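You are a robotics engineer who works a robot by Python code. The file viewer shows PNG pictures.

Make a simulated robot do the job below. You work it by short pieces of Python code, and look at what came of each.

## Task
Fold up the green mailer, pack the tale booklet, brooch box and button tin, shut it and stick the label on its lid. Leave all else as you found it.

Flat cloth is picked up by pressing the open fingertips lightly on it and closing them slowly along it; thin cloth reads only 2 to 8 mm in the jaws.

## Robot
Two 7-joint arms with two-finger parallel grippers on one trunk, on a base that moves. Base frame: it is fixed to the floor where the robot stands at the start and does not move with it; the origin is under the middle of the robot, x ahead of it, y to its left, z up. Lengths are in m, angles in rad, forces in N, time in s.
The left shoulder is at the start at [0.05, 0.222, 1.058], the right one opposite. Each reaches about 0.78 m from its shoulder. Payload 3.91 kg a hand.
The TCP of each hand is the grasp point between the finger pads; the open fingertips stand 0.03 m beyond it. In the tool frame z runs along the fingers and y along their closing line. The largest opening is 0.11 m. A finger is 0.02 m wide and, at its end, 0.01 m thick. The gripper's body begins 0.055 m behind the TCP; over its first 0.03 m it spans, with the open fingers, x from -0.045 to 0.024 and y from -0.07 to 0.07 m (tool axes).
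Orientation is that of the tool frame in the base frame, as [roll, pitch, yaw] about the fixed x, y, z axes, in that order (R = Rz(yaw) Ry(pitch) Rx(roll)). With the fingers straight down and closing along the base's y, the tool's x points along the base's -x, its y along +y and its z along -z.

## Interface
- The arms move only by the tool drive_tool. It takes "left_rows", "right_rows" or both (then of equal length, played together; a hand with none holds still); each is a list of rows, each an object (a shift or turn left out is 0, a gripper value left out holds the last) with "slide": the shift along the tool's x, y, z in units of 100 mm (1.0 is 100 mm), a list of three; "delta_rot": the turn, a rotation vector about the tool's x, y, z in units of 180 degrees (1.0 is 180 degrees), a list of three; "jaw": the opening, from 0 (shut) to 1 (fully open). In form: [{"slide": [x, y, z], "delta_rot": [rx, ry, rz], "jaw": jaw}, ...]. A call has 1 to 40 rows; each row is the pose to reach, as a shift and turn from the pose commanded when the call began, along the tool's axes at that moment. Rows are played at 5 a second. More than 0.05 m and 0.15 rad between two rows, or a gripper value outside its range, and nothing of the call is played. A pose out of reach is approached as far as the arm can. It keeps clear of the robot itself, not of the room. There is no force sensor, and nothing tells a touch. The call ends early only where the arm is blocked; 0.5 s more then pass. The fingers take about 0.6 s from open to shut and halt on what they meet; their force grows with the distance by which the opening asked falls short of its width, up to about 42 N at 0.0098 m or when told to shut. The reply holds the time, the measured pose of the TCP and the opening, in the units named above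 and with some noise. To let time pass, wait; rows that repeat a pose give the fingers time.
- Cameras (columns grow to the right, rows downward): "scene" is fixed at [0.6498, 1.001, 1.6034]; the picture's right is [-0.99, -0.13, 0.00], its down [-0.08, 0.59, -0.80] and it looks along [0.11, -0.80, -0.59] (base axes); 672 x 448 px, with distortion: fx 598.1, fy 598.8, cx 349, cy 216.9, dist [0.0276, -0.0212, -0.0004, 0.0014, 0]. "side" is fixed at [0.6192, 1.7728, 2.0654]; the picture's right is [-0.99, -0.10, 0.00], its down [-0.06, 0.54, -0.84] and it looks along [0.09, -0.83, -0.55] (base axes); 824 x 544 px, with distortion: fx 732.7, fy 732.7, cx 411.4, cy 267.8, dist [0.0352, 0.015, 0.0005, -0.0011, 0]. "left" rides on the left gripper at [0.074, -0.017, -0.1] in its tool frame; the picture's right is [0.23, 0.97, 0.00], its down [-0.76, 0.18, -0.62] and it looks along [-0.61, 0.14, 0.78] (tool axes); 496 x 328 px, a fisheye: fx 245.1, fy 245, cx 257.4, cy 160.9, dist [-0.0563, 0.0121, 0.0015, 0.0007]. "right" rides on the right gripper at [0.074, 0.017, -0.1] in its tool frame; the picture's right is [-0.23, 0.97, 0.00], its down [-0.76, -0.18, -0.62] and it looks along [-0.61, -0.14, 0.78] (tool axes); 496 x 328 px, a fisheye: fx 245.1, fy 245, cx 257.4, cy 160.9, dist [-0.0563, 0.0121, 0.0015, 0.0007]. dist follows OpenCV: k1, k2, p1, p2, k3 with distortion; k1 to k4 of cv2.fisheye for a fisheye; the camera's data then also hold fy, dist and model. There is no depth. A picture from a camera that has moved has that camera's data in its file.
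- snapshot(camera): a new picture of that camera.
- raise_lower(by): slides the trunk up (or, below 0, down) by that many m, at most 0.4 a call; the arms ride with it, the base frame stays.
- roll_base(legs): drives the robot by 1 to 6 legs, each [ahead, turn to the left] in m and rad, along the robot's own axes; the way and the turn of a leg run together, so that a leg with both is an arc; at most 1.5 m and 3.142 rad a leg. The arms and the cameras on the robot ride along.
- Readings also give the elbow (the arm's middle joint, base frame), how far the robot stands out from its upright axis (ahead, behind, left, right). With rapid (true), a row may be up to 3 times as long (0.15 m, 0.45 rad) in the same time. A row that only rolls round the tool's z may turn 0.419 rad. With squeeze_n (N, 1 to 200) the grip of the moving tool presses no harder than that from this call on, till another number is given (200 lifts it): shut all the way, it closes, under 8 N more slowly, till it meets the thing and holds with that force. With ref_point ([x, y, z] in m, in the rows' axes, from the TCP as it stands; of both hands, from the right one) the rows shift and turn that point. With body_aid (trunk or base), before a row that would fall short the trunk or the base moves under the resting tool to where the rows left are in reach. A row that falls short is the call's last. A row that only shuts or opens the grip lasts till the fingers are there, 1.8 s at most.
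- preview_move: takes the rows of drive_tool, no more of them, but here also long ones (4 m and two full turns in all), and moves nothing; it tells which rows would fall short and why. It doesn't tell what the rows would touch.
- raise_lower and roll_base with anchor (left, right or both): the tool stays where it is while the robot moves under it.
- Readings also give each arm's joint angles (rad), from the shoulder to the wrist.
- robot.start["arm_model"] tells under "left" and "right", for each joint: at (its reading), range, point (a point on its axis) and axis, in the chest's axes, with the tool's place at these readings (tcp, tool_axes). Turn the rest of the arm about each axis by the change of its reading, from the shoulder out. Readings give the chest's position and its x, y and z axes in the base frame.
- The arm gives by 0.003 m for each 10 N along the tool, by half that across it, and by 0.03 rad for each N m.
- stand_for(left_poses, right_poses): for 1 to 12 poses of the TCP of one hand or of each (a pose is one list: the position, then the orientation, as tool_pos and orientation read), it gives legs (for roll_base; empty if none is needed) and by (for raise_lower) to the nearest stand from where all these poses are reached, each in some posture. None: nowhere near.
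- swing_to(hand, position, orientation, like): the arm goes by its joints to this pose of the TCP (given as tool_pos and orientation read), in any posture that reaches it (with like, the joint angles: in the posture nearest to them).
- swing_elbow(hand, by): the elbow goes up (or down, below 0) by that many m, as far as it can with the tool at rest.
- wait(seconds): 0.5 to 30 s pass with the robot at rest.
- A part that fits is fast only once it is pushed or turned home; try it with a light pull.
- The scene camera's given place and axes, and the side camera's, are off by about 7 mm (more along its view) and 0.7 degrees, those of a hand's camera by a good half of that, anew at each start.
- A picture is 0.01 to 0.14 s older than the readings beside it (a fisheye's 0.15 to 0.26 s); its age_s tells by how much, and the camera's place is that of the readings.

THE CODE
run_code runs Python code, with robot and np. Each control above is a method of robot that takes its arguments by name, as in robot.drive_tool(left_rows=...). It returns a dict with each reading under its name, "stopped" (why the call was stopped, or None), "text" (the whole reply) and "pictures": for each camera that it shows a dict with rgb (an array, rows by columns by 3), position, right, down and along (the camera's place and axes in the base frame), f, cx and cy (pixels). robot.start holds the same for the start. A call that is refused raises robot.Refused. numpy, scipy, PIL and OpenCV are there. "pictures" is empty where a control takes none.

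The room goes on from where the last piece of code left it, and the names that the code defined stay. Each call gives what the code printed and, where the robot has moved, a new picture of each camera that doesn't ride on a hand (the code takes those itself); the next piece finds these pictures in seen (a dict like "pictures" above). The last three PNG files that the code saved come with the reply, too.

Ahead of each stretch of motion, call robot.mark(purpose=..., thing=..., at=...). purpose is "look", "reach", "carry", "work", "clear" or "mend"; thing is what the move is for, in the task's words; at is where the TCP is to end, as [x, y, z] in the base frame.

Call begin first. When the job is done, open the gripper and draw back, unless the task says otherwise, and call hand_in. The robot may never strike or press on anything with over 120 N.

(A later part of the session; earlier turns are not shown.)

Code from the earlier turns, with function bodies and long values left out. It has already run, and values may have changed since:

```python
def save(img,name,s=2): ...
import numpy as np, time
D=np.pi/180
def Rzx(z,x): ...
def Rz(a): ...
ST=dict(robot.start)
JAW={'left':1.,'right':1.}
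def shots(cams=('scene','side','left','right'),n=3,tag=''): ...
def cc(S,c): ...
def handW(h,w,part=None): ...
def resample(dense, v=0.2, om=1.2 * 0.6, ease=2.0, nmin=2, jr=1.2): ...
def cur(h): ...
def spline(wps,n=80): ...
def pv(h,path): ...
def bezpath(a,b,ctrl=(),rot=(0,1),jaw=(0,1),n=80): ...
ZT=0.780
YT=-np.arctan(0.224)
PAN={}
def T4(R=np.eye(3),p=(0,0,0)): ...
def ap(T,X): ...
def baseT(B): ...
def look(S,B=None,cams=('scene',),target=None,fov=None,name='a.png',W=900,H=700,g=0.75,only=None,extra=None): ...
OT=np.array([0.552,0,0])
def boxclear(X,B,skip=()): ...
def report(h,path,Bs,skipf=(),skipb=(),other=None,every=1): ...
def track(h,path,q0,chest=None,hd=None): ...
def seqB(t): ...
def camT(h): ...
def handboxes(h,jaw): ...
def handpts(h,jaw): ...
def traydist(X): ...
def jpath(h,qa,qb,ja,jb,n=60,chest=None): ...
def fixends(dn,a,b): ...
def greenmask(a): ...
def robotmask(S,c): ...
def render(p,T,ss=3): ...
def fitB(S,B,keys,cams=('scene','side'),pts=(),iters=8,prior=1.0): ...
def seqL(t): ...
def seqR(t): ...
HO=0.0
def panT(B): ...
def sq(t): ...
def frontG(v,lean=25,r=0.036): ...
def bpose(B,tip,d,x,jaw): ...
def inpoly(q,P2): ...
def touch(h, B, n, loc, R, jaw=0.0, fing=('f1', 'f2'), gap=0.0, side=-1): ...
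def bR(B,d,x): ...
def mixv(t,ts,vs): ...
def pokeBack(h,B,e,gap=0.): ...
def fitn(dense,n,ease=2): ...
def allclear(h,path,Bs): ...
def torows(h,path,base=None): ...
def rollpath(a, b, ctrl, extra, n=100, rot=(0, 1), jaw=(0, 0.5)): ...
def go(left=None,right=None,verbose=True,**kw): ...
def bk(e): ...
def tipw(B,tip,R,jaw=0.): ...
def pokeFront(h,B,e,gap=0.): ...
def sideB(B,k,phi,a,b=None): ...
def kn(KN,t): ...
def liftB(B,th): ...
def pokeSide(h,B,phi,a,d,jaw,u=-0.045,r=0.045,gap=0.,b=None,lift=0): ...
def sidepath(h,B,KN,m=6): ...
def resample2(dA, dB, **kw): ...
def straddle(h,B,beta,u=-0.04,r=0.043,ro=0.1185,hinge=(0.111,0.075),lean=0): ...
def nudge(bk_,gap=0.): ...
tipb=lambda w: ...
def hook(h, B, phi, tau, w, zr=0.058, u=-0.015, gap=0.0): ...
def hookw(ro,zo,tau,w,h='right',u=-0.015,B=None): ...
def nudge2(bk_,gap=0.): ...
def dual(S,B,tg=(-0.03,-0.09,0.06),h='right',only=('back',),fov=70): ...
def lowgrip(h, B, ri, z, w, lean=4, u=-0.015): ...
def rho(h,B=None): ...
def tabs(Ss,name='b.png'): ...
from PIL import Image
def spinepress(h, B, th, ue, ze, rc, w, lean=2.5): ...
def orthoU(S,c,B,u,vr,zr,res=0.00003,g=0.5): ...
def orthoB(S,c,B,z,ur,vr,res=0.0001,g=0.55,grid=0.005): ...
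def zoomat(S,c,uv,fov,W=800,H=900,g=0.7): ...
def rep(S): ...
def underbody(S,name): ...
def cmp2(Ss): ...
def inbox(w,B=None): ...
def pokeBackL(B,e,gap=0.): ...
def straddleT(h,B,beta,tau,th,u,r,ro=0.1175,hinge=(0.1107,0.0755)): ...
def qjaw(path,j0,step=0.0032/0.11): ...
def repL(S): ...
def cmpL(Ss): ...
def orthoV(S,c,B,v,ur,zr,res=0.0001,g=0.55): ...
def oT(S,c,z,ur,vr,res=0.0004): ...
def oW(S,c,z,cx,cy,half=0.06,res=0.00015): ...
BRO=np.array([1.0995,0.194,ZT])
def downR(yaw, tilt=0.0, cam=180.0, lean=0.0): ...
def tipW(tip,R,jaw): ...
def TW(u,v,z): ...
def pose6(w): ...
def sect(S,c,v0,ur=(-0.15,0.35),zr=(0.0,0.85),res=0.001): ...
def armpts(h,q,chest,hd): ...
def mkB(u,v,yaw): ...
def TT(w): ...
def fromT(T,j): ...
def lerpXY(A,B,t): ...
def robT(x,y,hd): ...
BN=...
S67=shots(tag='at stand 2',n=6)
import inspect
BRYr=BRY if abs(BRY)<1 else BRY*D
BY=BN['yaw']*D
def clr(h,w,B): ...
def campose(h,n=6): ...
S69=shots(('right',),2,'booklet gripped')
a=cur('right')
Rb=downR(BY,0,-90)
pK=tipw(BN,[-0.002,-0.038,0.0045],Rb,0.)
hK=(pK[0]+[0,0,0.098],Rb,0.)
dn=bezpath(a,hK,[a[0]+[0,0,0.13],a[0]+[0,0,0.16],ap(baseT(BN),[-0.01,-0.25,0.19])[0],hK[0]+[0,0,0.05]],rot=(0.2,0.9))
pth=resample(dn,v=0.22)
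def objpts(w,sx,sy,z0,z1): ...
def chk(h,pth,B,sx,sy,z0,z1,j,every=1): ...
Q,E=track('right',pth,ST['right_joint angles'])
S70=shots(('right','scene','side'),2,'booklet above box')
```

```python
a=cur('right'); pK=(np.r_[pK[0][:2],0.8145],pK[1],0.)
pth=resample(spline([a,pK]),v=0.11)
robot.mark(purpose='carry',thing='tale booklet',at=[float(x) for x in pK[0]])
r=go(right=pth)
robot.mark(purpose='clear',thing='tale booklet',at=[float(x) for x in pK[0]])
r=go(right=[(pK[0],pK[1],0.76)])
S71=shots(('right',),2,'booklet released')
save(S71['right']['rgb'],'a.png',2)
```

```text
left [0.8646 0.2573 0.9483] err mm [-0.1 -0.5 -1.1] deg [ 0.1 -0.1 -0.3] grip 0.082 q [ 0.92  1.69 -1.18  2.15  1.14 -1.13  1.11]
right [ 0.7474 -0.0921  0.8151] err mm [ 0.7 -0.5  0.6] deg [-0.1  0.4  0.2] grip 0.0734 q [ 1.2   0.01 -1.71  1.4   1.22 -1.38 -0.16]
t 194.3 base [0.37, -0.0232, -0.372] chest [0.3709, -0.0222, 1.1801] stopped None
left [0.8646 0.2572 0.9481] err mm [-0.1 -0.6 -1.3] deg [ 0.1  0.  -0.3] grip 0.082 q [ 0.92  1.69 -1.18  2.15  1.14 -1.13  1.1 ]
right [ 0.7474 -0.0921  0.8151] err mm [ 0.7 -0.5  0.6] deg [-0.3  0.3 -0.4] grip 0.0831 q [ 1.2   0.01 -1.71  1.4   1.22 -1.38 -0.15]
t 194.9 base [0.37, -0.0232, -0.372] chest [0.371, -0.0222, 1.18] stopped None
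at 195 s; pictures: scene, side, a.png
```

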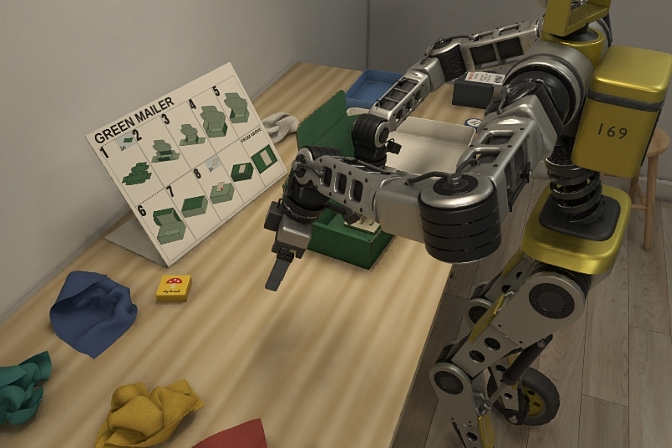

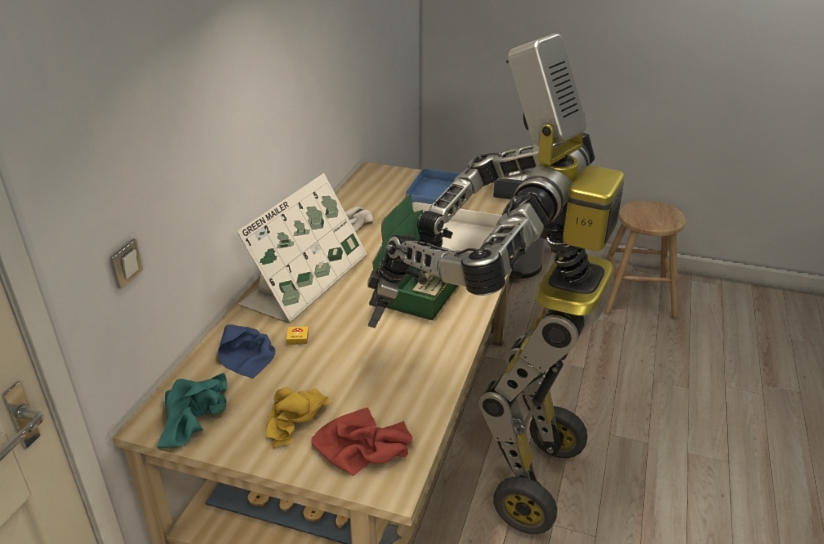

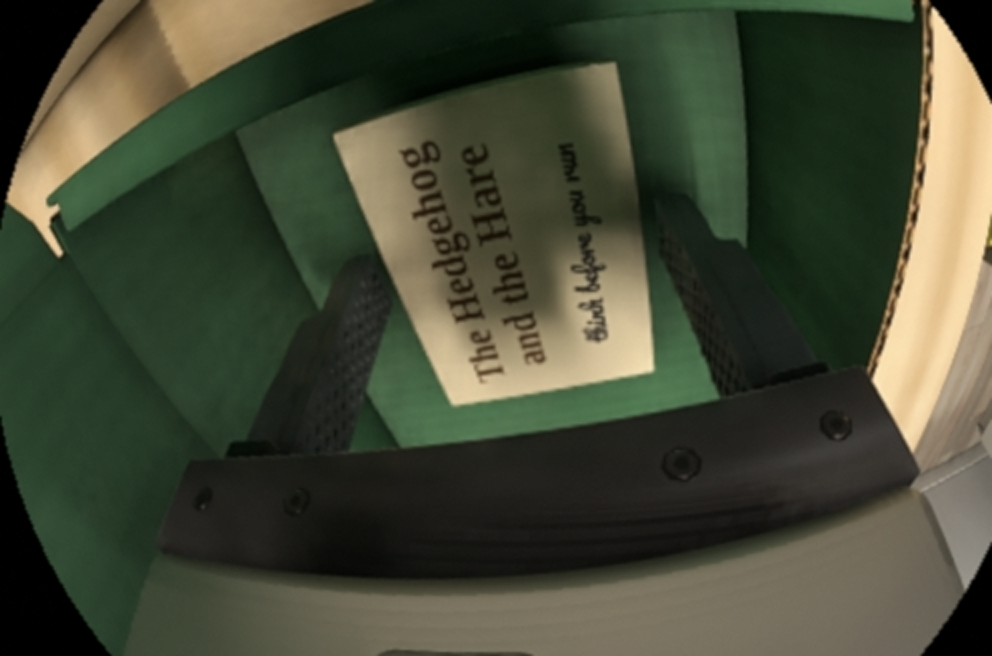

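```python
ims=[oT(S,'right',ZT+0.022,(0.02,0.12),(-0.615,-0.515),0.0002)[:500,:500] for S in (S67,S69)]
Image.fromarray(np.hstack(ims)).save('a.png')
print(S67['right']['position'],S69['right']['position'])
for S in (S67,S69): print((np.array(cc(S,'right')['position'])-np.r_[OT[:2],ZT])@Rz(YT))
```

```text
[ 0.554  -0.6781  1.0242] [ 0.5583 -0.6748  0.9121]
[ 0.14967959 -0.65970452  0.24256042]
[ 0.15315277 -0.65554731  0.13045798]
at 195 s; pictures: a.png
```

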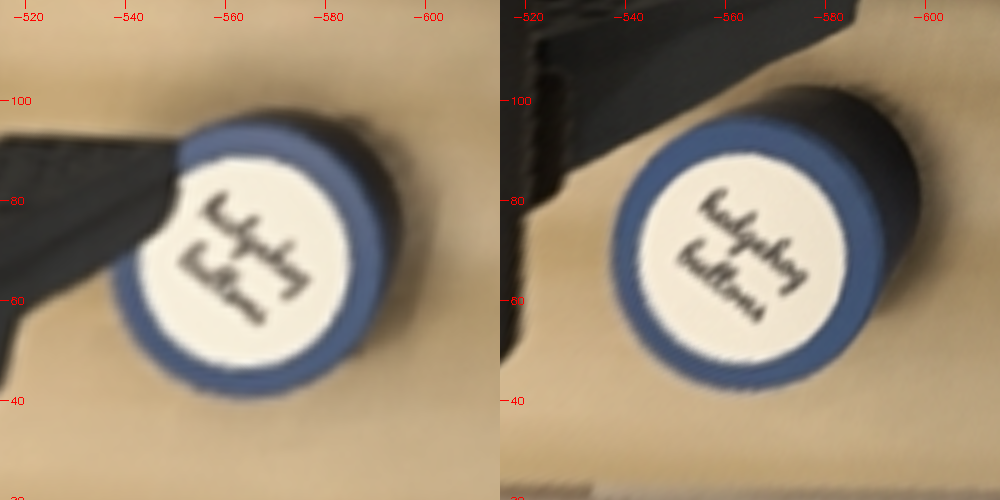

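```python
TIN=TW(0.068,-0.564,0)
Rt=downR(YT-4*D,0,-90)
gT=tipW([TIN[0],TIN[1],0.7875],Rt,0.76)
a=cur('right')
up=(a[0]+[0,0,0.07],a[1],0.76)
dn=spline([a,up],20)[:-1]+bezpath(up,gT,[up[0]+[0,0,0.07],ap(baseT(BN),[-0.03,-0.22,0.17])[0],gT[0]+[0,0,0.17],gT[0]+[0,0,0.12]],rot=(0.2,0.8))
pr=resample(dn,v=0.22); print(len(pr)); pv('right',pr)
report('right',pr,BN,skipf=('base',))
gB=tipW(np.r_[BRO[:2],ZT]+[0.001,0,0.010],downR(BRYr,22),0.75)
preB=(gB[0]-0.06*gB[1][:,2]+[0,0,0.01],gB[1],0.75)
l=cur('left')
pl=resample(bezpath(l,preB,[preB[0]+[-0.06,0.01,0.06]]),v=0.16); print(len(pl),gB[0],preB[0]); pv('left',pl+[gB])
report('left',pl,BN,every=3)
```

```text
19
preview: every row is in reach
 0 fing front 13 body lid 18 table 14 tray 81 wr 0.47
 1 fing front 13 body lid 20 table 46 tray 109 wr 0.46
 2 fing lid 23 body lid 23 table 87 tray 108 wr 0.45
 3 fing lid 29 body lid 29 table 112 tray 88 wr 0.42
 4 fing duR 36 body duR 36 table 124 tray 69 wr 0.39
 5 fing duR 42 body duR 44 table 131 tray 66 wr 0.36
 6 fing duR 52 body duR 58 table 137 tray 72 wr 0.34
 7 fing duR 81 body duR 80 table 140 tray 75 wr 0.32
 8 fing duR 118 body duR 113 table 143 tray 78 wr 0.30
 9 fing duR 157 body duR 150 table 144 tray 79 wr 0.29
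10 fing duR 198 body duR 188 table 144 tray 79 wr 0.29
11 fing duR 238 body duR 225 table 143 tray 78 wr 0.29
12 fing duR 279 body duR 263 table 139 tray 74 wr 0.30
13 fing duR 318 body duR 301 table 131 tray 66 wr 0.32
14 fing duR 356 body duR 337 table 116 tray 63 wr 0.34
15 fing duR 386 body duR 367 table 89 tray 71 wr 0.36
16 fing duR 399 body duR 378 table 49 tray 79 wr 0.38
17 fing duR 401 body duR 380 table 17 tray 62 wr 0.39
18 fing duR 402 body duR 380 table 7 tray 56 wr 0.39
10 [1.08935795 0.19253312 0.81781552] [1.06707384 0.18959936 0.88344655]
preview: every row is in reach
 0 fing duL 125 body duL 127 table 137 tray 444 wr 0.32
 3 fing duL 97 body duL 89 table 129 tray 430 wr 0.38
 6 fing duL 120 body duL 74 table 104 tray 414 wr 0.46
 9 fing duL 157 body duL 77 table 71 tray 404 wr 0.51
at 195 s; pictures: scene, side
```

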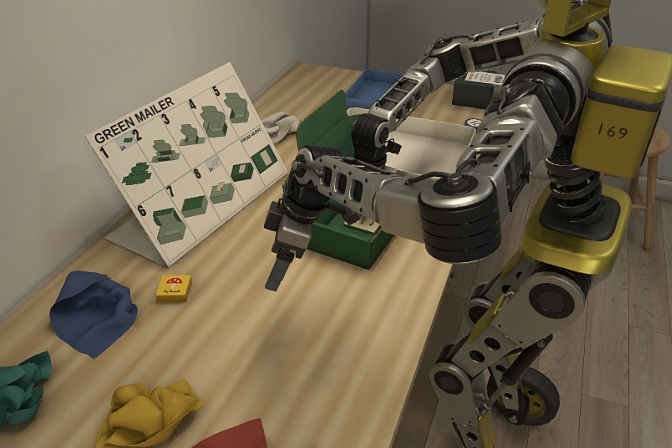

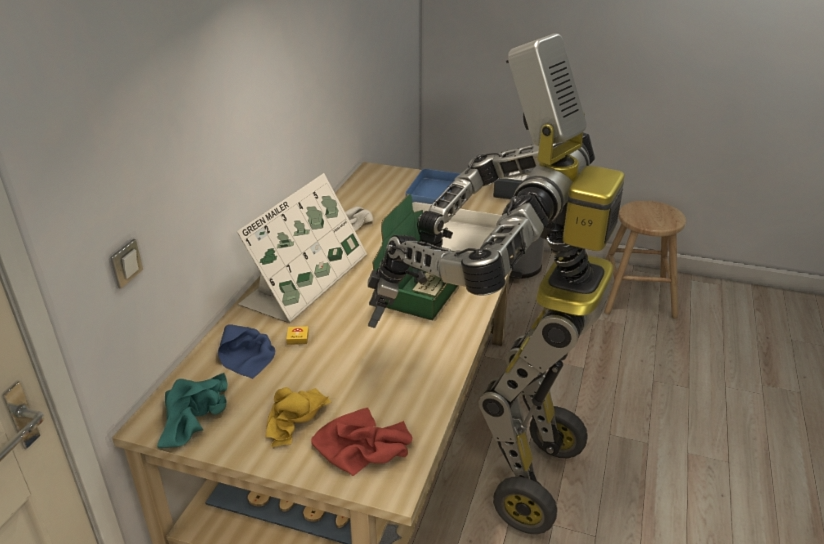

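```python
def armclear(h,path,B):
    Q,E=track(h,path,ST[h+'_joint angles']); hd=np.arctan2(ST['chest axes'][0][1],ST['chest axes'][0][0])
    o=[]
    for i,q in enumerate(Q):
        X,e=armpts(h,q,ST['chest position'],hd); c=boxclear(X,B if isinstance(B,dict) else B[i]); k=min(c,key=c.get); o.append((k,int(c[k]*1e3)))
    return o
print(armclear('left',pl+[gB],BN))
pl2=resample(bezpath(l,preB,[preB[0]+[-0.06,0.01,0.06]]),v=0.09); print(len(pl2))
robot.mark(purpose='reach',thing='brooch box and button tin',at=[float(x) for x in preB[0]])
r=go(left=pl2,right=pr)
S72=shots(('left','right','scene'),2,'over brooch, at tin')
Image.fromarray(np.hstack([S72['left']['rgb'],S72['right']['rgb']])).resize((1488,492),Image.BICUBIC).save('a.png')
Image.fromarray(oW(S72,'left',ZT+0.021,BRO[0],BRO[1],0.07,0.0002)).save('b.png')
```

```text
[('duL', 249), ('duL', 236), ('duL', 220), ('duL', 206), ('duL', 195), ('duL', 186), ('duL', 179), ('duL', 174), ('duL', 172), ('duL', 170), ('duL', 150)]
15
left [1.0657 0.1894 0.8821] err mm [-1.4 -0.2 -1.3] deg [ 0.1  0.  -0.5] grip 0.082 q [ 1.05  0.92 -1.11  1.16  1.01 -1.18  0.74]
right [ 0.4948 -0.5646  0.819 ] err mm [-0.3  0.6  1.5] deg [-0.2  0.2 -0.2] grip 0.0831 q [ 1.08  1.53 -1.66  1.8   1.4  -1.01 -1.32]
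t 199.2 base [0.3699, -0.0232, -0.372] chest [0.371, -0.0223, 1.1822] stopped None
at 199 s; pictures: scene, side, a.png, b.png
```

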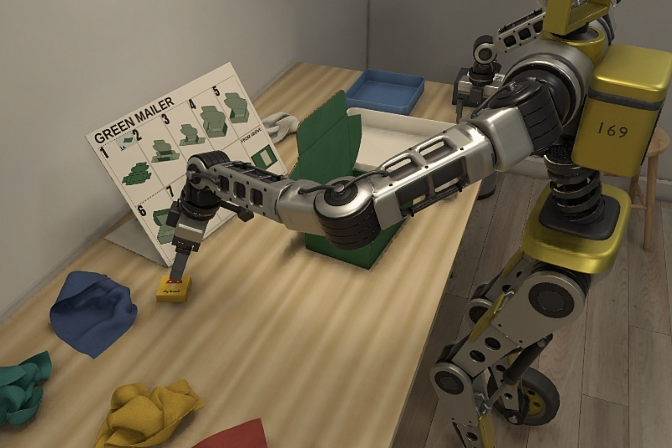

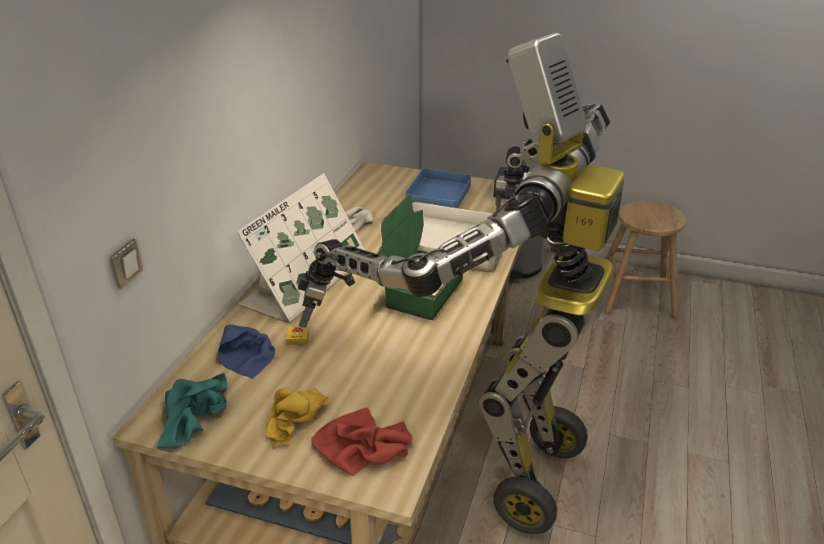

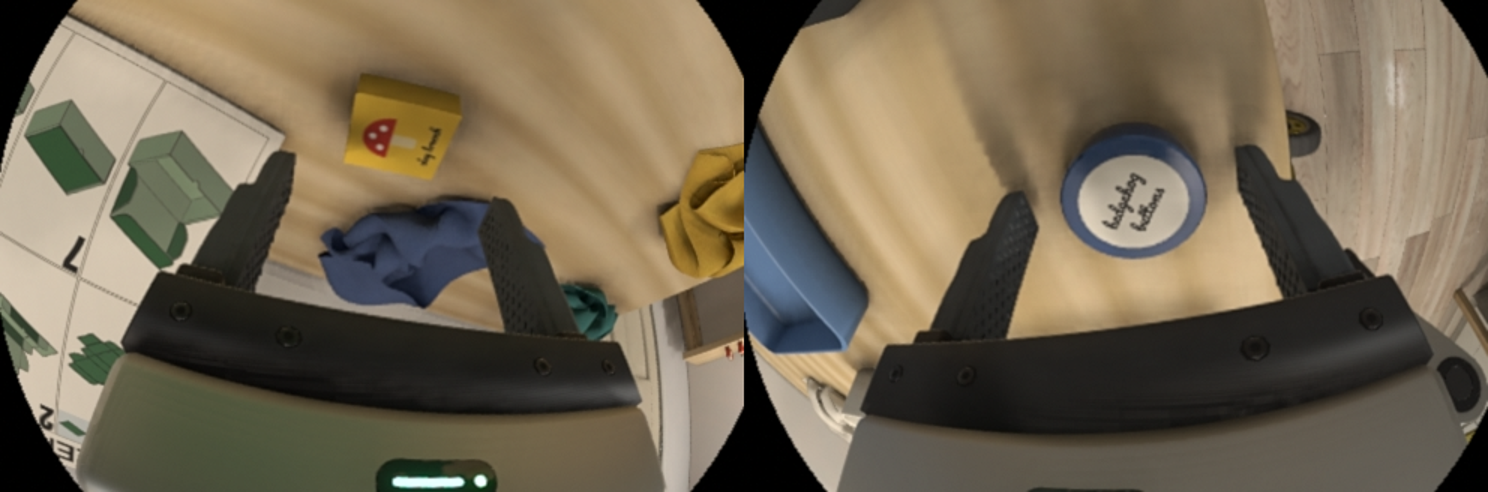

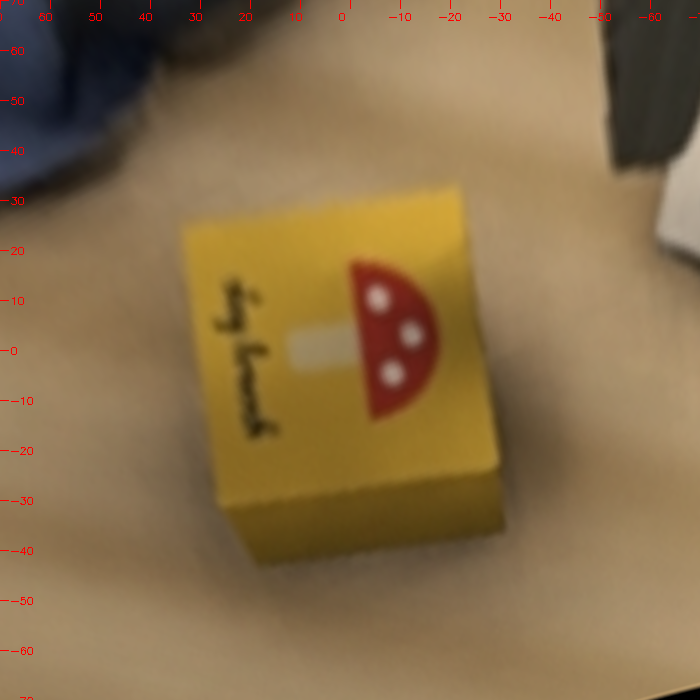

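```python
gB=tipW([BRO[0]+0.002,BRO[1]+0.002,0.7945],downR(7.8*D,22),0.75)
l=cur('left')
pl=resample(bezpath(l,gB,[gB[0]-0.03*gB[1][:,2]]),v=0.1); pv('left',pl)
robot.mark(purpose='reach',thing='brooch box',at=[float(x) for x in gB[0]])
r=go(left=pl)
t=cur('right')
r=go(left=[(gB[0],gB[1],0.)],right=[(t[0],t[1],0.)],squeeze_n=15)
S73=shots(('left','right'),2,'gripped both')
Image.fromarray(np.hstack([S73['left']['rgb'],S73['right']['rgb']])).resize((1488,492),Image.BICUBIC).save('a.png')
```

```text
preview: every row is in reach
left [1.0897 0.1938 0.8225] err mm [-0.7 -0.7  0.2] deg [ 0.1  0.1 -0.3] grip 0.082 q [ 1.02  0.74 -1.1   0.81  1.01 -1.02  0.6 ]
right [ 0.4949 -0.5646  0.8192] err mm [-0.2  0.6  1.7] deg [-0.2  0.2 -0.2] grip 0.0831 q [ 1.08  1.53 -1.66  1.81  1.4  -1.01 -1.32]
t 200.9 base [0.37, -0.0232, -0.372] chest [0.3711, -0.0222, 1.1822] stopped None
left [1.0899 0.1936 0.8225] err mm [-0.5 -0.9  0.2] deg [ 0.   0.1 -0.4] grip 0.0546 q [ 1.02  0.74 -1.1   0.81  1.01 -1.02  0.6 ]
right [ 0.4949 -0.5645  0.8192] err mm [-0.2  0.7  1.7] deg [-0.2  0.2 -0.2] grip 0.0546 q [ 1.08  1.53 -1.66  1.81  1.4  -1.01 -1.32]
t 203.5 base [0.37, -0.0232, -0.372] chest [0.3711, -0.0223, 1.1822] stopped None
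at 204 s; pictures: scene, side, a.png
```

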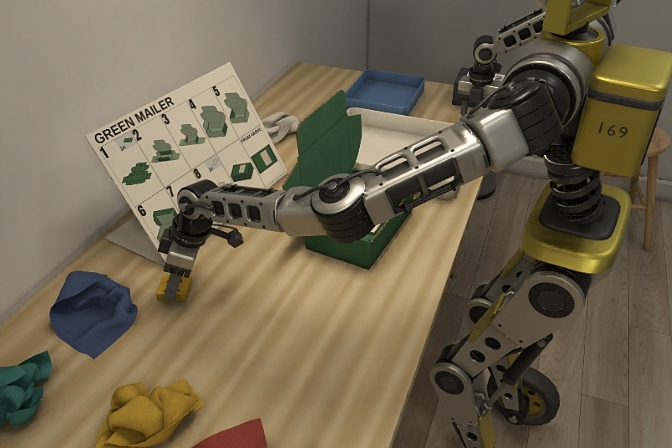

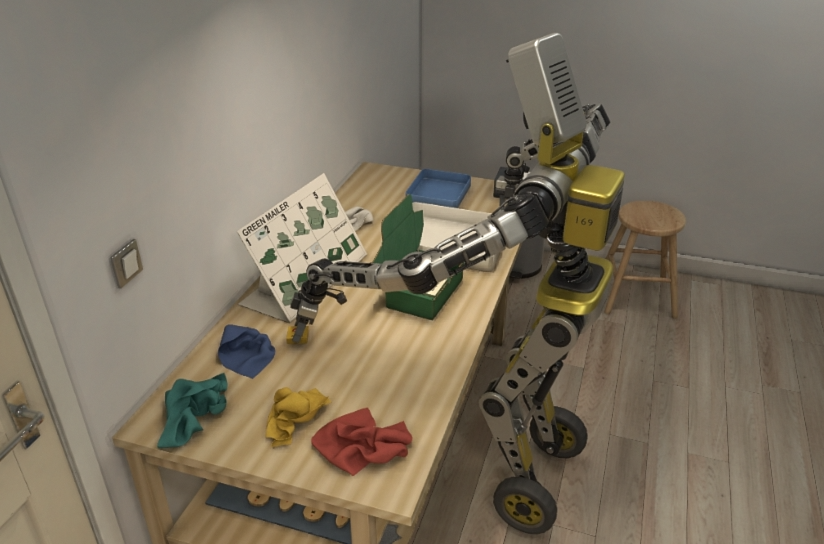

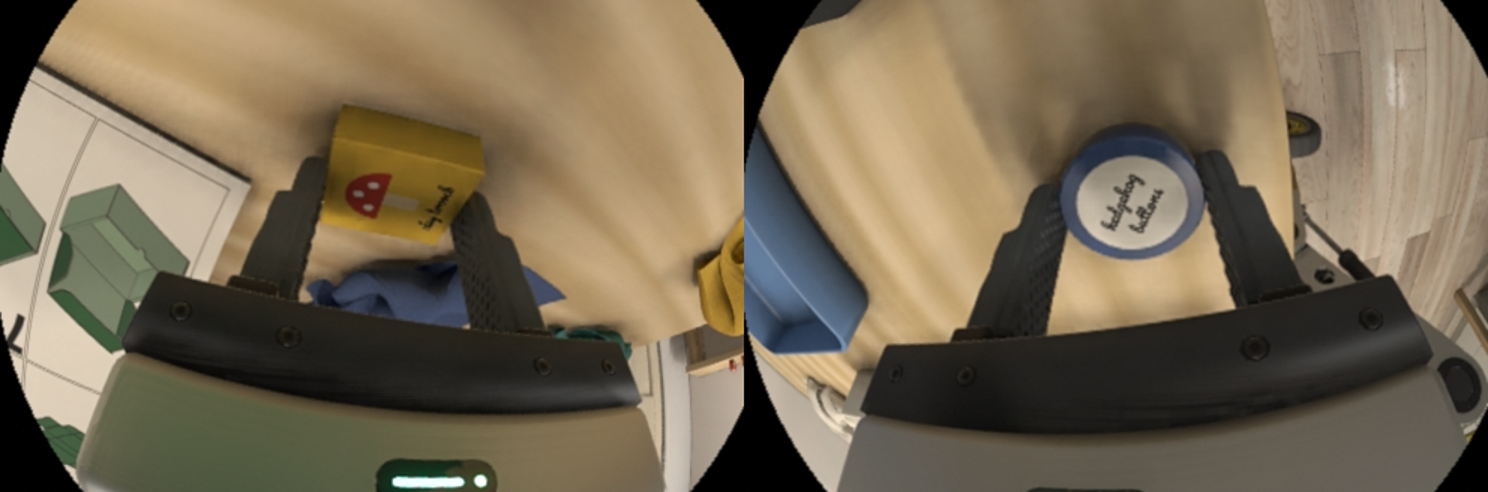

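```python
l=cur('left'); print(inbox(l,BN))
Rl=downR(BY,22,180)
pB=tipw(BN,[0.012,0.050,0.0155],Rl,0.)
BW=lambda u,v,z,B=None: ap(baseT(B or BN),[u,v,z])[0]
hB=(pB[0]+[0,0,0.085],Rl,0.)
wps=[l,(l[0]+[-0.01,0.003,0.04],l[1],0.),tipw(BN,[0.10,0.29,0.105],downR(-2*D,22),0.),tipw(BN,[0.012,0.20,0.12],downR(-13*D,22),0.),tipw(BN,[0.006,0.09,0.118],Rl,0.),tipw(BN,[0.012,0.051,0.085],Rl,0.),pB]
dn=spline(wps,160)
pl=resample(dn,v=0.17); print(len(pl)); pv('left',pl)
def chk2(h,pth,B,half,c_tool,R0,j,every=1):
  g=np.array([[x,y,z] for x in np.linspace(-1,1,7) for y in np.linspace(-1,1,7) for z in (-1,1)])*half
  for i,w in list(enumerate(pth))[::every]:
    X=(g@R0.T+c_tool)@w[1].T+w[0]; H=handW(h,(w[0],w[1],j))
    c=boxclear(X,B); k=min(c,key=c.get); c2=boxclear(H,B); k2=min(c2,key=c2.get)
    print(i,inbox(w,B),'obj',k,int(c[k]*1e3),'hand',k2,int(c2[k2]*1e3))
cB=l[1].T@(np.array([BRO[0]+0.001,BRO[1]+0.002,0.7915])-l[0]); R0=l[1].T@Rz(7.8*D)
chk2('left',pl,BN,np.array([0.028,0.028,0.0095]),cB,R0,0.5)
print(armclear('left',pl,BN))
```

```text
[238.5 350.3  13. ]
19
preview: every row is in reach
0 [237.8 351.1  21.1] obj duL 230 hand duL 99
1 [231.6 350.9  44.8] obj duL 217 hand duL 94
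2 [211.5 342.7  67.9] obj duL 190 hand duL 83
3 [184.  330.6  80.7] obj duL 160 hand duL 76
4 [155.6 317.6  90.5] obj duL 133 hand duL 75
5 [127.  304.   98.6] obj duL 109 hand duL 59
6 [ 98.5 289.1 105.3] obj duL 90 hand duL 51
7 [ 71.7 270.9 110.8] obj duL 76 hand duL 44
8 [ 47.4 249.2 115.3] obj duL 60 hand duL 41
9 [ 26.  224.3 118.7] obj duL 41 hand duL 45
10 [ 10.3 195.2 120. ] obj duL 39 hand duL 54
11 [  4.7 162.7 119.8] obj spL 38 hand spL 44
12 [  3.7 129.7 119.3] obj spL 32 hand spL 42
13 [  5.3  96.7 118.3] obj spL 31 hand spL 42
14 [  9.4  66.5 108. ] obj spL 26 hand spL 30
15 [12.  50.8 80.9] obj inL 29 hand inL 20
16 [12.  50.2 48.2] obj inL 29 hand inL 15
17 [12.  50.  23.7] obj base 9 hand inL 15
18 [12.  50.  15.5] obj base 1 hand base 10
[('duL', 156), ('duL', 166), ('duL', 171), ('duL', 165), ('duL', 162), ('duL', 162), ('duL', 168), ('duL', 177), ('tuck', 185), ('tuck', 188), ('tuck', 188), ('tuck', 180), ('tuck', 173), ('tuck', 167), ('tuck', 160), ('tuck', 155), ('tuck', 154), ('tuck', 153), ('front', 148)]
at 204 s; pictures: scene, side
```

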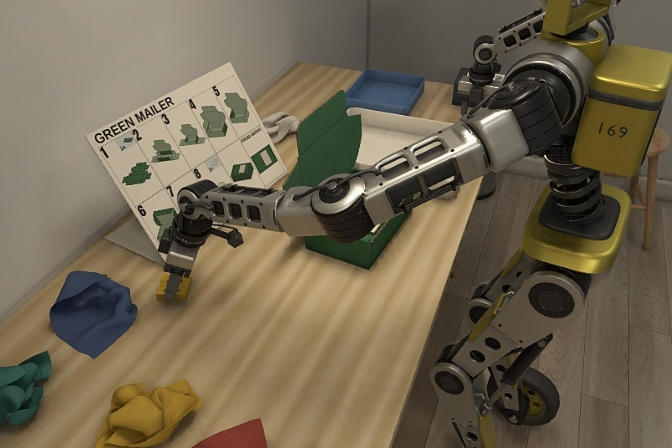

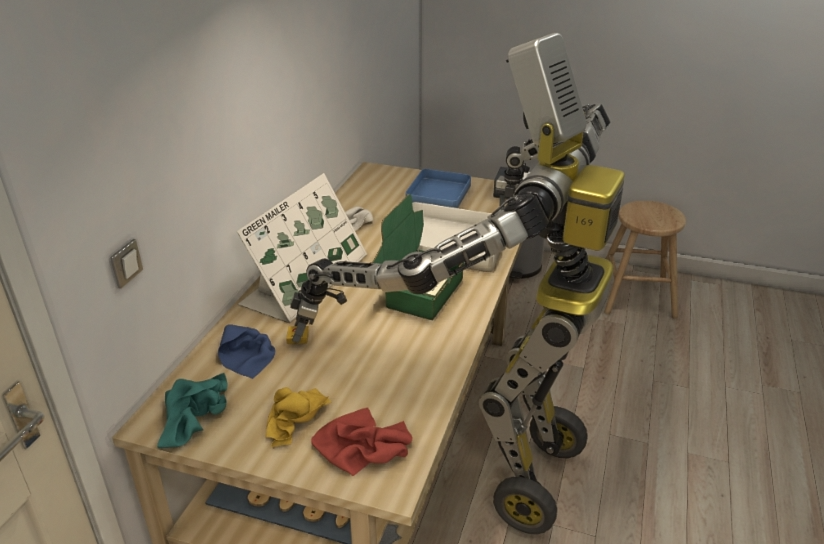

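```python
k=int(np.argmin([abs(inbox(w,BN)[2]-75)+abs(inbox(w,BN)[1]-50) for w in dn]))
pl=resample(dn[:k+1],v=0.19); print(len(pl))
robot.mark(purpose='carry',thing='brooch box',at=[float(x) for x in pB[0]])
r=go(left=pl)
S74=shots(('left','scene'),2,'brooch above box')
save(S74['left']['rgb'],'a.png',2)
```

```text
16
left [ 0.7764 -0.0079  0.8821] err mm [-2.1  0.9 -1.4] deg [ 0.1  0.1 -0.2] grip 0.0546 q [ 0.89  0.85 -1.31  2.25  0.69 -1.55  1.35]
right [ 0.4949 -0.5645  0.8192] err mm [-0.2  0.7  1.7] deg [-0.2  0.2 -0.2] grip 0.0546 q [ 1.08  1.53 -1.66  1.81  1.4  -1.02 -1.32]
t 207.1 base [0.37, -0.0232, -0.372] chest [0.3699, -0.0219, 1.1809] stopped None
at 207 s; pictures: scene, side, a.png
```

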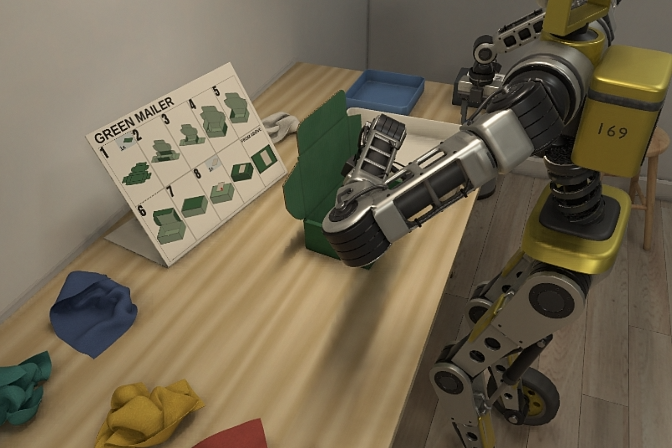

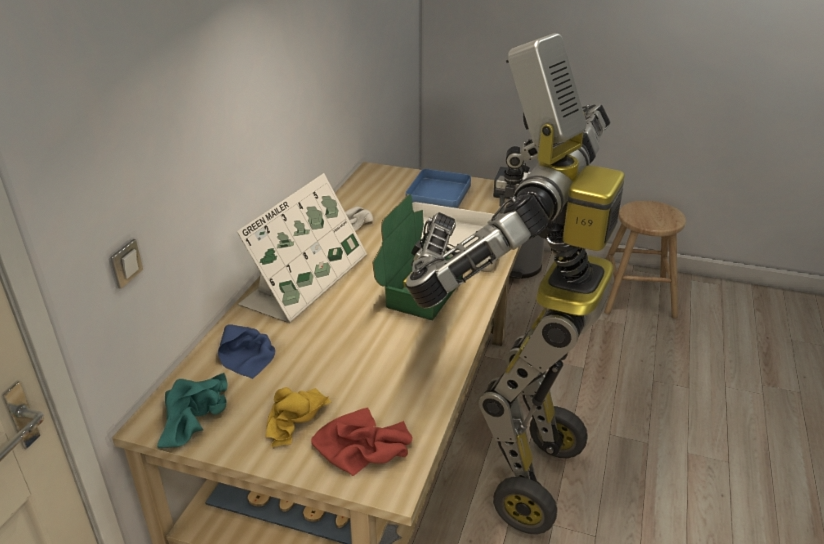

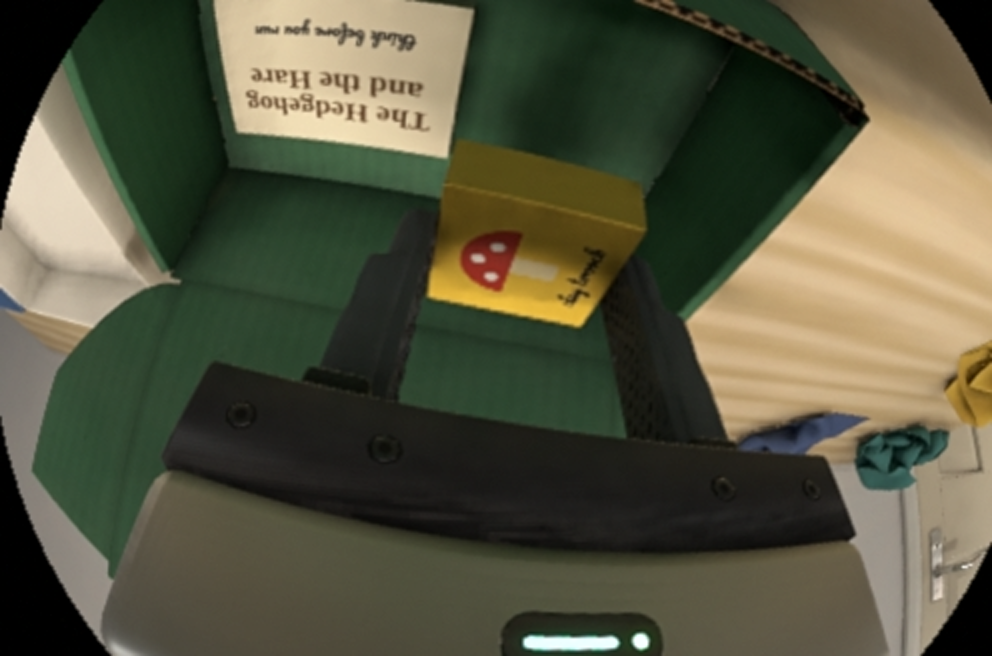

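```python
Image.fromarray(orthoB(S74,'left',BN,0.009,(-0.085,0.085),(-0.12,0.12),0.00025,0.7,0.01)).save('a.png')
Image.fromarray(orthoB(S74,'left',BN,0.075,(-0.095,0.095),(-0.13,0.13),0.00025,0.7,0.01)).save('b.png')
```

```text
at 207 s; pictures: a.png, b.png
```

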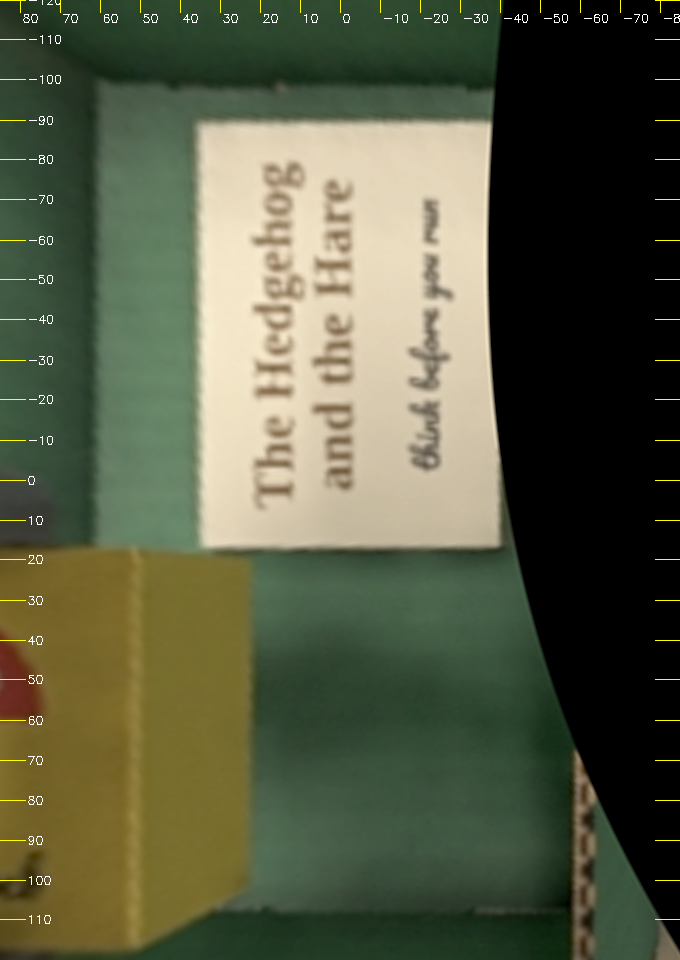

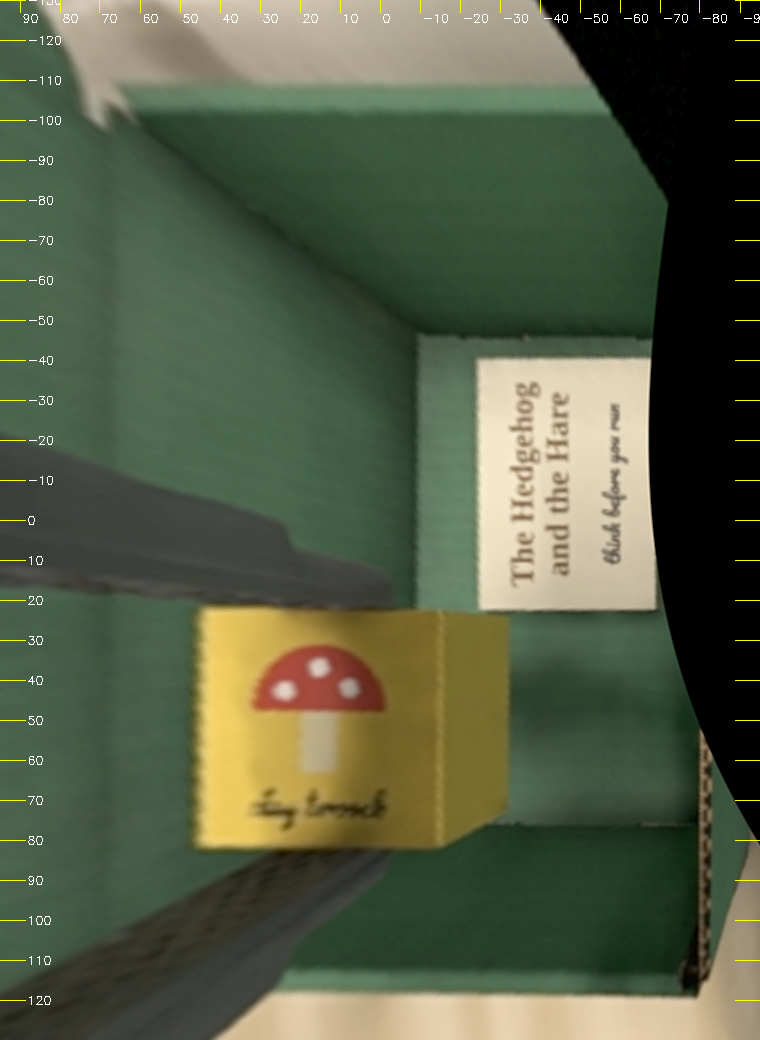

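```python
l=cur('left'); pB=tipw(BN,[0.011,0.053,0.0168],Rl,0.)
pl=resample(bezpath(l,pB,[pB[0]+[0,0,0.035]]),v=0.1)
robot.mark(purpose='carry',thing='brooch box',at=[float(x) for x in pB[0]])
r=go(left=pl)
robot.mark(purpose='clear',thing='brooch box',at=[float(x) for x in pB[0]])
r=go(left=[(pB[0],pB[1],0.58)])
S75=shots(('left',),2,'brooch released')
save(S75['left']['rgb'],'a.png',2)
```

```text
left [ 0.7783 -0.006   0.8258] err mm [ 0.   0.3 -0.3] deg [ 0.1  0.1 -0.2] grip 0.0546 q [ 0.78  0.83 -1.37  2.14  0.55 -1.42  1.35]
right [ 0.4947 -0.5645  0.8192] err mm [-0.4  0.7  1.7] deg [-0.2  0.2 -0.2] grip 0.0546 q [ 1.08  1.53 -1.66  1.81  1.4  -1.02 -1.32]
t 208.4 base [0.37, -0.0232, -0.372] chest [0.3698, -0.0219, 1.1809] stopped None
left [ 0.7783 -0.0061  0.8257] err mm [ 0.   0.2 -0.4] deg [ 0.2  0.2 -0.2] grip 0.0638 q [ 0.78  0.83 -1.37  2.14  0.55 -1.42  1.35]
right [ 0.4948 -0.5645  0.8192] err mm [-0.3  0.7  1.7] deg [-0.2  0.2 -0.2] grip 0.0546 q [ 1.08  1.53 -1.66  1.81  1.4  -1.02 -1.32]
t 209.0 base [0.37, -0.0232, -0.372] chest [0.3698, -0.0219, 1.1808] stopped None
at 209 s; pictures: scene, side, a.png
```

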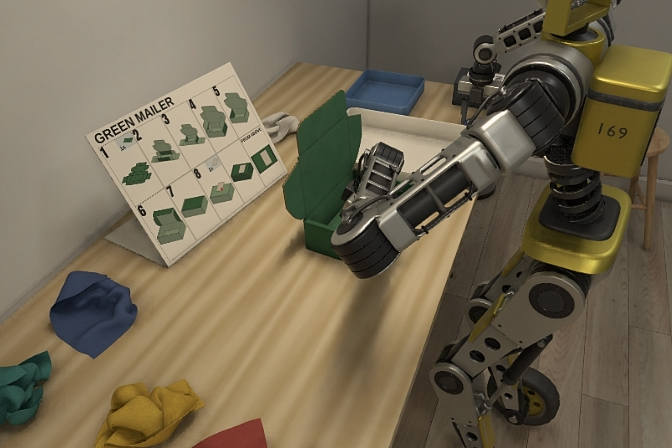

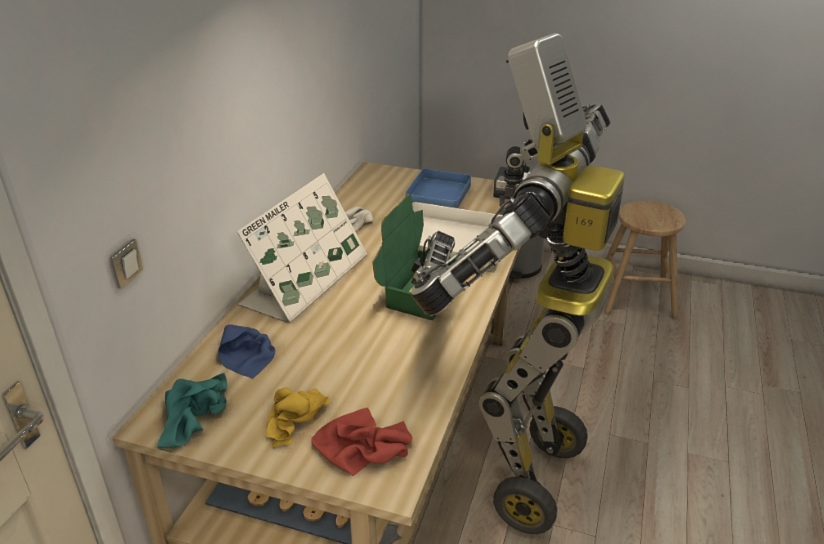

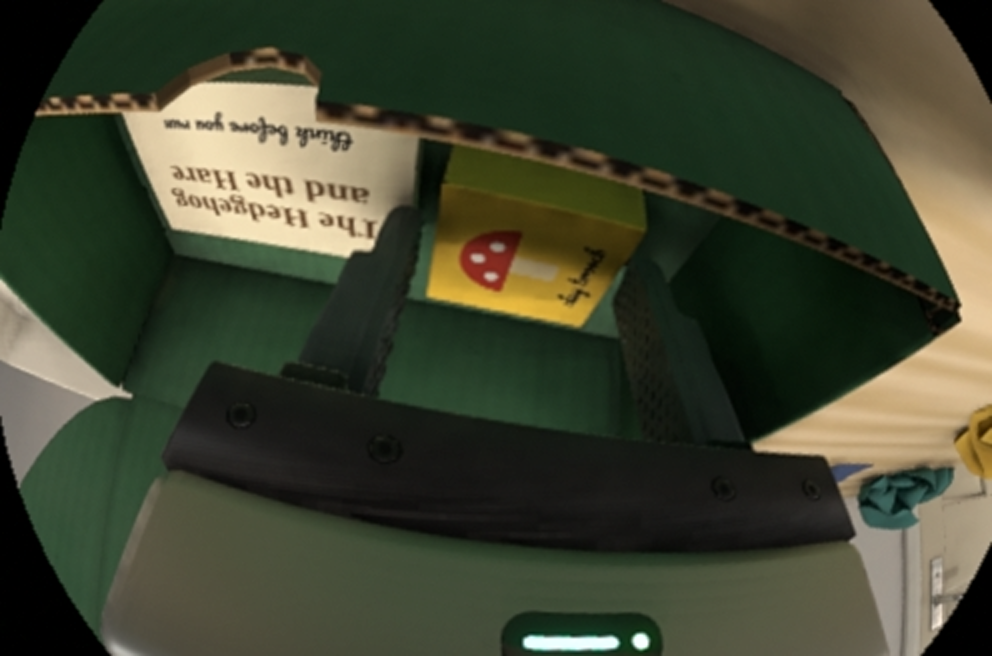

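```python
np.set_printoptions(suppress=True,linewidth=200)
for k in ('lid','tuck','duL','duR','front','back','spL','inL'):
    print(k,PAN[k][0],np.round(np.array(PAN[k][1])*1e3,1) if k else '',PAN[k][2]); print((PAN[k][3][:,:2]*1e3).round(1).tolist())
T=panT(BN); Bi=np.linalg.inv(baseT(BN))
for k in ('lid','tuck','duL','duR','spL','spR','inL','inR'): print(k,(Bi@T[k]).round(4)[:3].tolist())
```

```text
lid back [145.5   0.    0. ] [ 0. -1.  0.]
[[145.5, -104.5], [290.5, -104.5], [290.5, 104.5], [145.5, 104.5]]
tuck lid [290.5   0.    0. ] [ 0. -1.  0.]
[[290.5, -101.0], [340.0, -99.0], [351.0, -93.0], [355.5, -82.0], [355.5, 82.0], [351.0, 93.0], [340.0, 99.0], [290.5, 101.0]]
duL lid [  0.  104.5   0. ] [1. 0. 0.]
[[149.0, 104.5], [152.0, 118.0], [164.0, 136.0], [183.0, 152.0], [210.0, 167.0], [261.0, 167.0], [283.0, 104.5]]
duR lid [   0.  -104.5    0. ] [-1.  0.  0.]
[[149.0, -104.5], [152.0, -118.0], [164.0, -136.0], [183.0, -152.0], [210.0, -167.0], [261.0, -167.0], [283.0, -104.5]]
front base [-74.   0.   0.] [0. 1. 0.]
[[-74.0, -112.5], [-145.0, -112.5], [-145.0, 112.5], [-74.0, 112.5]]
back base [74.  0.  0.] [ 0. -1.  0.]
[[74.0, -112.5], [145.5, -112.5], [145.5, 112.5], [74.0, 112.5]]
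spL outL [  0. 187.   0.] [1. 0. 0.]
[[-71.0, 187.0], [-71.0, 194.0], [71.0, 194.0], [71.0, 187.0]]
inL spL [  0. 194.   0.] [1. 0. 0.]
[[-71.0, 194.0], [-68.0, 263.0], [68.0, 263.0], [71.0, 194.0]]
lid [[0.0501, 0.0, -0.9987, 0.0697], [0.0, 1.0, 0.0, 0.0], [0.9987, 0.0, 0.0501, -0.0739]]
tuck [[0.0326, 0.0, -0.9995, 0.0748], [0.0, 1.0, 0.0, 0.0], [0.9995, 0.0, 0.0326, -0.0741]]
duL [[0.0501, 0.0007, -0.9987, 0.0697], [0.0, 1.0, 0.0007, 0.0], [0.9987, -0.0, 0.0501, -0.0739]]
duR [[0.0501, 0.0, -0.9987, 0.0697], [0.0, 1.0, 0.0, 0.0], [0.9987, 0.0, 0.0501, -0.0739]]
spL [[1.0, -0.0, 0.0, 0.0], [-0.0, -0.9641, -0.2655, 0.2968], [0.0, 0.2655, -0.9641, 0.0213]]
spR [[1.0, -0.0, 0.0, 0.0], [-0.0, -0.9911, 0.1332, -0.2984], [0.0, -0.1332, -0.9911, 0.046]]
inL [[1.0, 0.0, 0.0, 0.0], [-0.0, -0.0069, 1.0, 0.1111], [0.0, -1.0, -0.0069, 0.2669]]
inR [[1.0, -0.0, -0.0, -0.0], [-0.0, 0.041, -0.9992, -0.0982], [0.0, 0.9992, 0.041, 0.2657]]
at 209 s; pictures: none, as the robot has not moved
```

```python
print(HO)
print(np.array(robot.start['arm_model']['left']['range']).round(2).tolist())
hd=np.arctan2(ST['chest axes'][0][1],ST['chest axes'][0][0])
X,e=armpts('left',ST['left_joint angles'],ST['chest position'],hd); Bi=np.linalg.inv(baseT(BN))
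print('shoulder L in box frame',ap(Bi,X[0]),'chest',ap(Bi,ST['chest position']))
print({k:v for k,v in ST.items() if 'out' in k or 'stand' in k or 'ahead' in k})
def flapG(h,a=0.100,d=0.048,beta=5.):
    s=1 if h=='left' else -1
    z=np.array([-np.cos(beta*D),-s*np.sin(beta*D),0]); R=Rzx(z,np.array([0,s,0.]))
    tip=np.array([0.1455+a,s*(0.1045+d),0]); return T4(R,tip-0.03*z)
def Bat(B,al=None,du=None,tk=None):
    B=dict(B)
    if al is not None: B['lid']=al+90-B['back']
    if du is not None: B['duL']=B['duR']=du
    if tk is not None: B['tuck']=tk
    return B
def flapW(h,B,jaw=0.,**k):
    T=panT(B)['duL' if h=='left' else 'duR']@flapG(h,**k); return (T[:3,3],T[:3,:3],jaw)
al0=BN['lid']+BN['back']-90
for h in('left','right'):
    seq=[Bat(BN,al0,f) for f in (0,30,60,98)]+[Bat(BN,a_,98) for a_ in (15,30,40,50)]
    P_=[flapW(h,B,0.03) for B in seq]
    Q,E=track(h,P_,ST[h+'_joint angles']); print(h); print(np.c_[Q,E].round(2))
    for w,B in zip(P_,seq):
        wr=ap(Bi,w[0]-0.23*w[1][:,2])[0]; print(wr.round(3),end=' '); report(h,[w],B,skipf=('duL','duR'))
```

```text
0.0
[[-1.15, 2.97], [-0.4, 2.57], [-2.57, 2.57], [0.03, 2.51], [-2.86, 2.86], [-2.01, 2.01], [-3.0, 3.0]]
shoulder L in box frame [[-0.32309112  0.12428475  0.3993    ]] chest [[-0.38089554 -0.09601389  0.3993    ]]
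{'stands out': [0.394, 0.293, 0.493, 0.574], "left joints allow a turn about the tool's z of": [5.061, -2.793], "right joints allow a turn about the tool's z of": [4.189, -1.571]}
left
[[ 1.15  0.91 -1.03  1.69  1.44 -1.78 -0.83  0.  ]
 [ 1.1   0.97 -0.99  1.85  1.42 -1.76 -0.22  0.  ]
 [ 1.08  0.95 -0.98  1.97  1.38 -1.79  0.42  0.  ]
 [ 1.07  0.83 -0.98  2.    1.31 -1.88  1.19  0.  ]
 [ 0.92  1.   -1.01  2.37  0.99 -1.7   1.36  0.  ]
 [ 0.8   1.04 -1.17  2.48  0.57 -1.59  1.48  0.02]
 [ 0.67  1.03 -1.36  2.48  0.08 -1.52  1.62  0.03]
 [ 0.51  1.07 -1.52  2.48 -0.44 -1.47  1.78  0.02]]
[0.095 0.175 0.43 ]  0 fing lid 38 body tuck 16 table 171 tray 312 wr 0.42
[0.06  0.166 0.432]  0 fing lid 37 body tuck 14 table 172 tray 307 wr 0.38
[0.034 0.14  0.433]  0 fing lid 36 body tuck 11 table 174 tray 292 wr 0.36
[0.025 0.095 0.434]  0 fing lid 34 body tuck 4 table 174 tray 267 wr 0.35
[-0.083  0.095  0.4  ]  0 fing lid 34 body tuck 4 table 153 tray 261 wr 0.26
[-0.163  0.095  0.347]  0 fing lid 34 body tuck 4 table 129 tray 243 wr 0.20
[-0.207  0.095  0.301]  0 fing lid 34 body tuck 4 table 110 tray 231 wr 0.19
[-0.243  0.095  0.249]  0 fing spL 15 body tuck 4 table 91 tray 220 wr 0.21
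right
[[ 1.54  0.37 -1.56  1.5   1.62 -1.52 -0.48  0.  ]
 [ 1.55  0.39 -1.57  1.64  1.58 -1.5   0.17  0.  ]
 [ 1.56  0.35 -1.58  1.71  1.55 -1.51  0.8   0.  ]
 [ 1.57  0.22 -1.59  1.64  1.53 -1.56  1.53  0.  ]
 [ 1.56  0.24 -1.68  1.99  1.17 -1.54  1.88  0.  ]
 [ 1.51  0.17 -1.84  2.16  0.81 -1.65  2.16  0.  ]
 [ 1.46  0.08 -1.99  2.19  0.58 -1.76  2.32  0.  ]
 [ 1.39 -0.02 -2.15  2.16  0.38 -1.89  2.45  0.  ]]
[ 0.095 -0.175  0.43 ]  0 fing lid 38 body tuck 16 table 171 tray 106 wr 0.46
[ 0.06  -0.166  0.432]  0 fing lid 37 body tuck 14 table 172 tray 107 wr 0.43
[ 0.034 -0.14   0.433]  0 fing lid 36 body tuck 11 table 174 tray 110 wr 0.42
[ 0.025 -0.095  0.434]  0 fing lid 34 body tuck 4 table 174 tray 120 wr 0.43
[-0.083 -0.095  0.4  ]  0 fing lid 34 body tuck 4 table 153 tray 104 wr 0.35
[-0.163 -0.095  0.347]  0 fing lid 34 body tuck 4 table 129 tray 86 wr 0.31
[-0.207 -0.095  0.301]  0 fing lid 34 body tuck 4 table 110 tray 74 wr 0.30
[-0.243 -0.095  0.249]  0 fing spR 16 body tuck 4 table 91 tray 64 wr 0.31
at 209 s; pictures: none, as the robot has not moved
```

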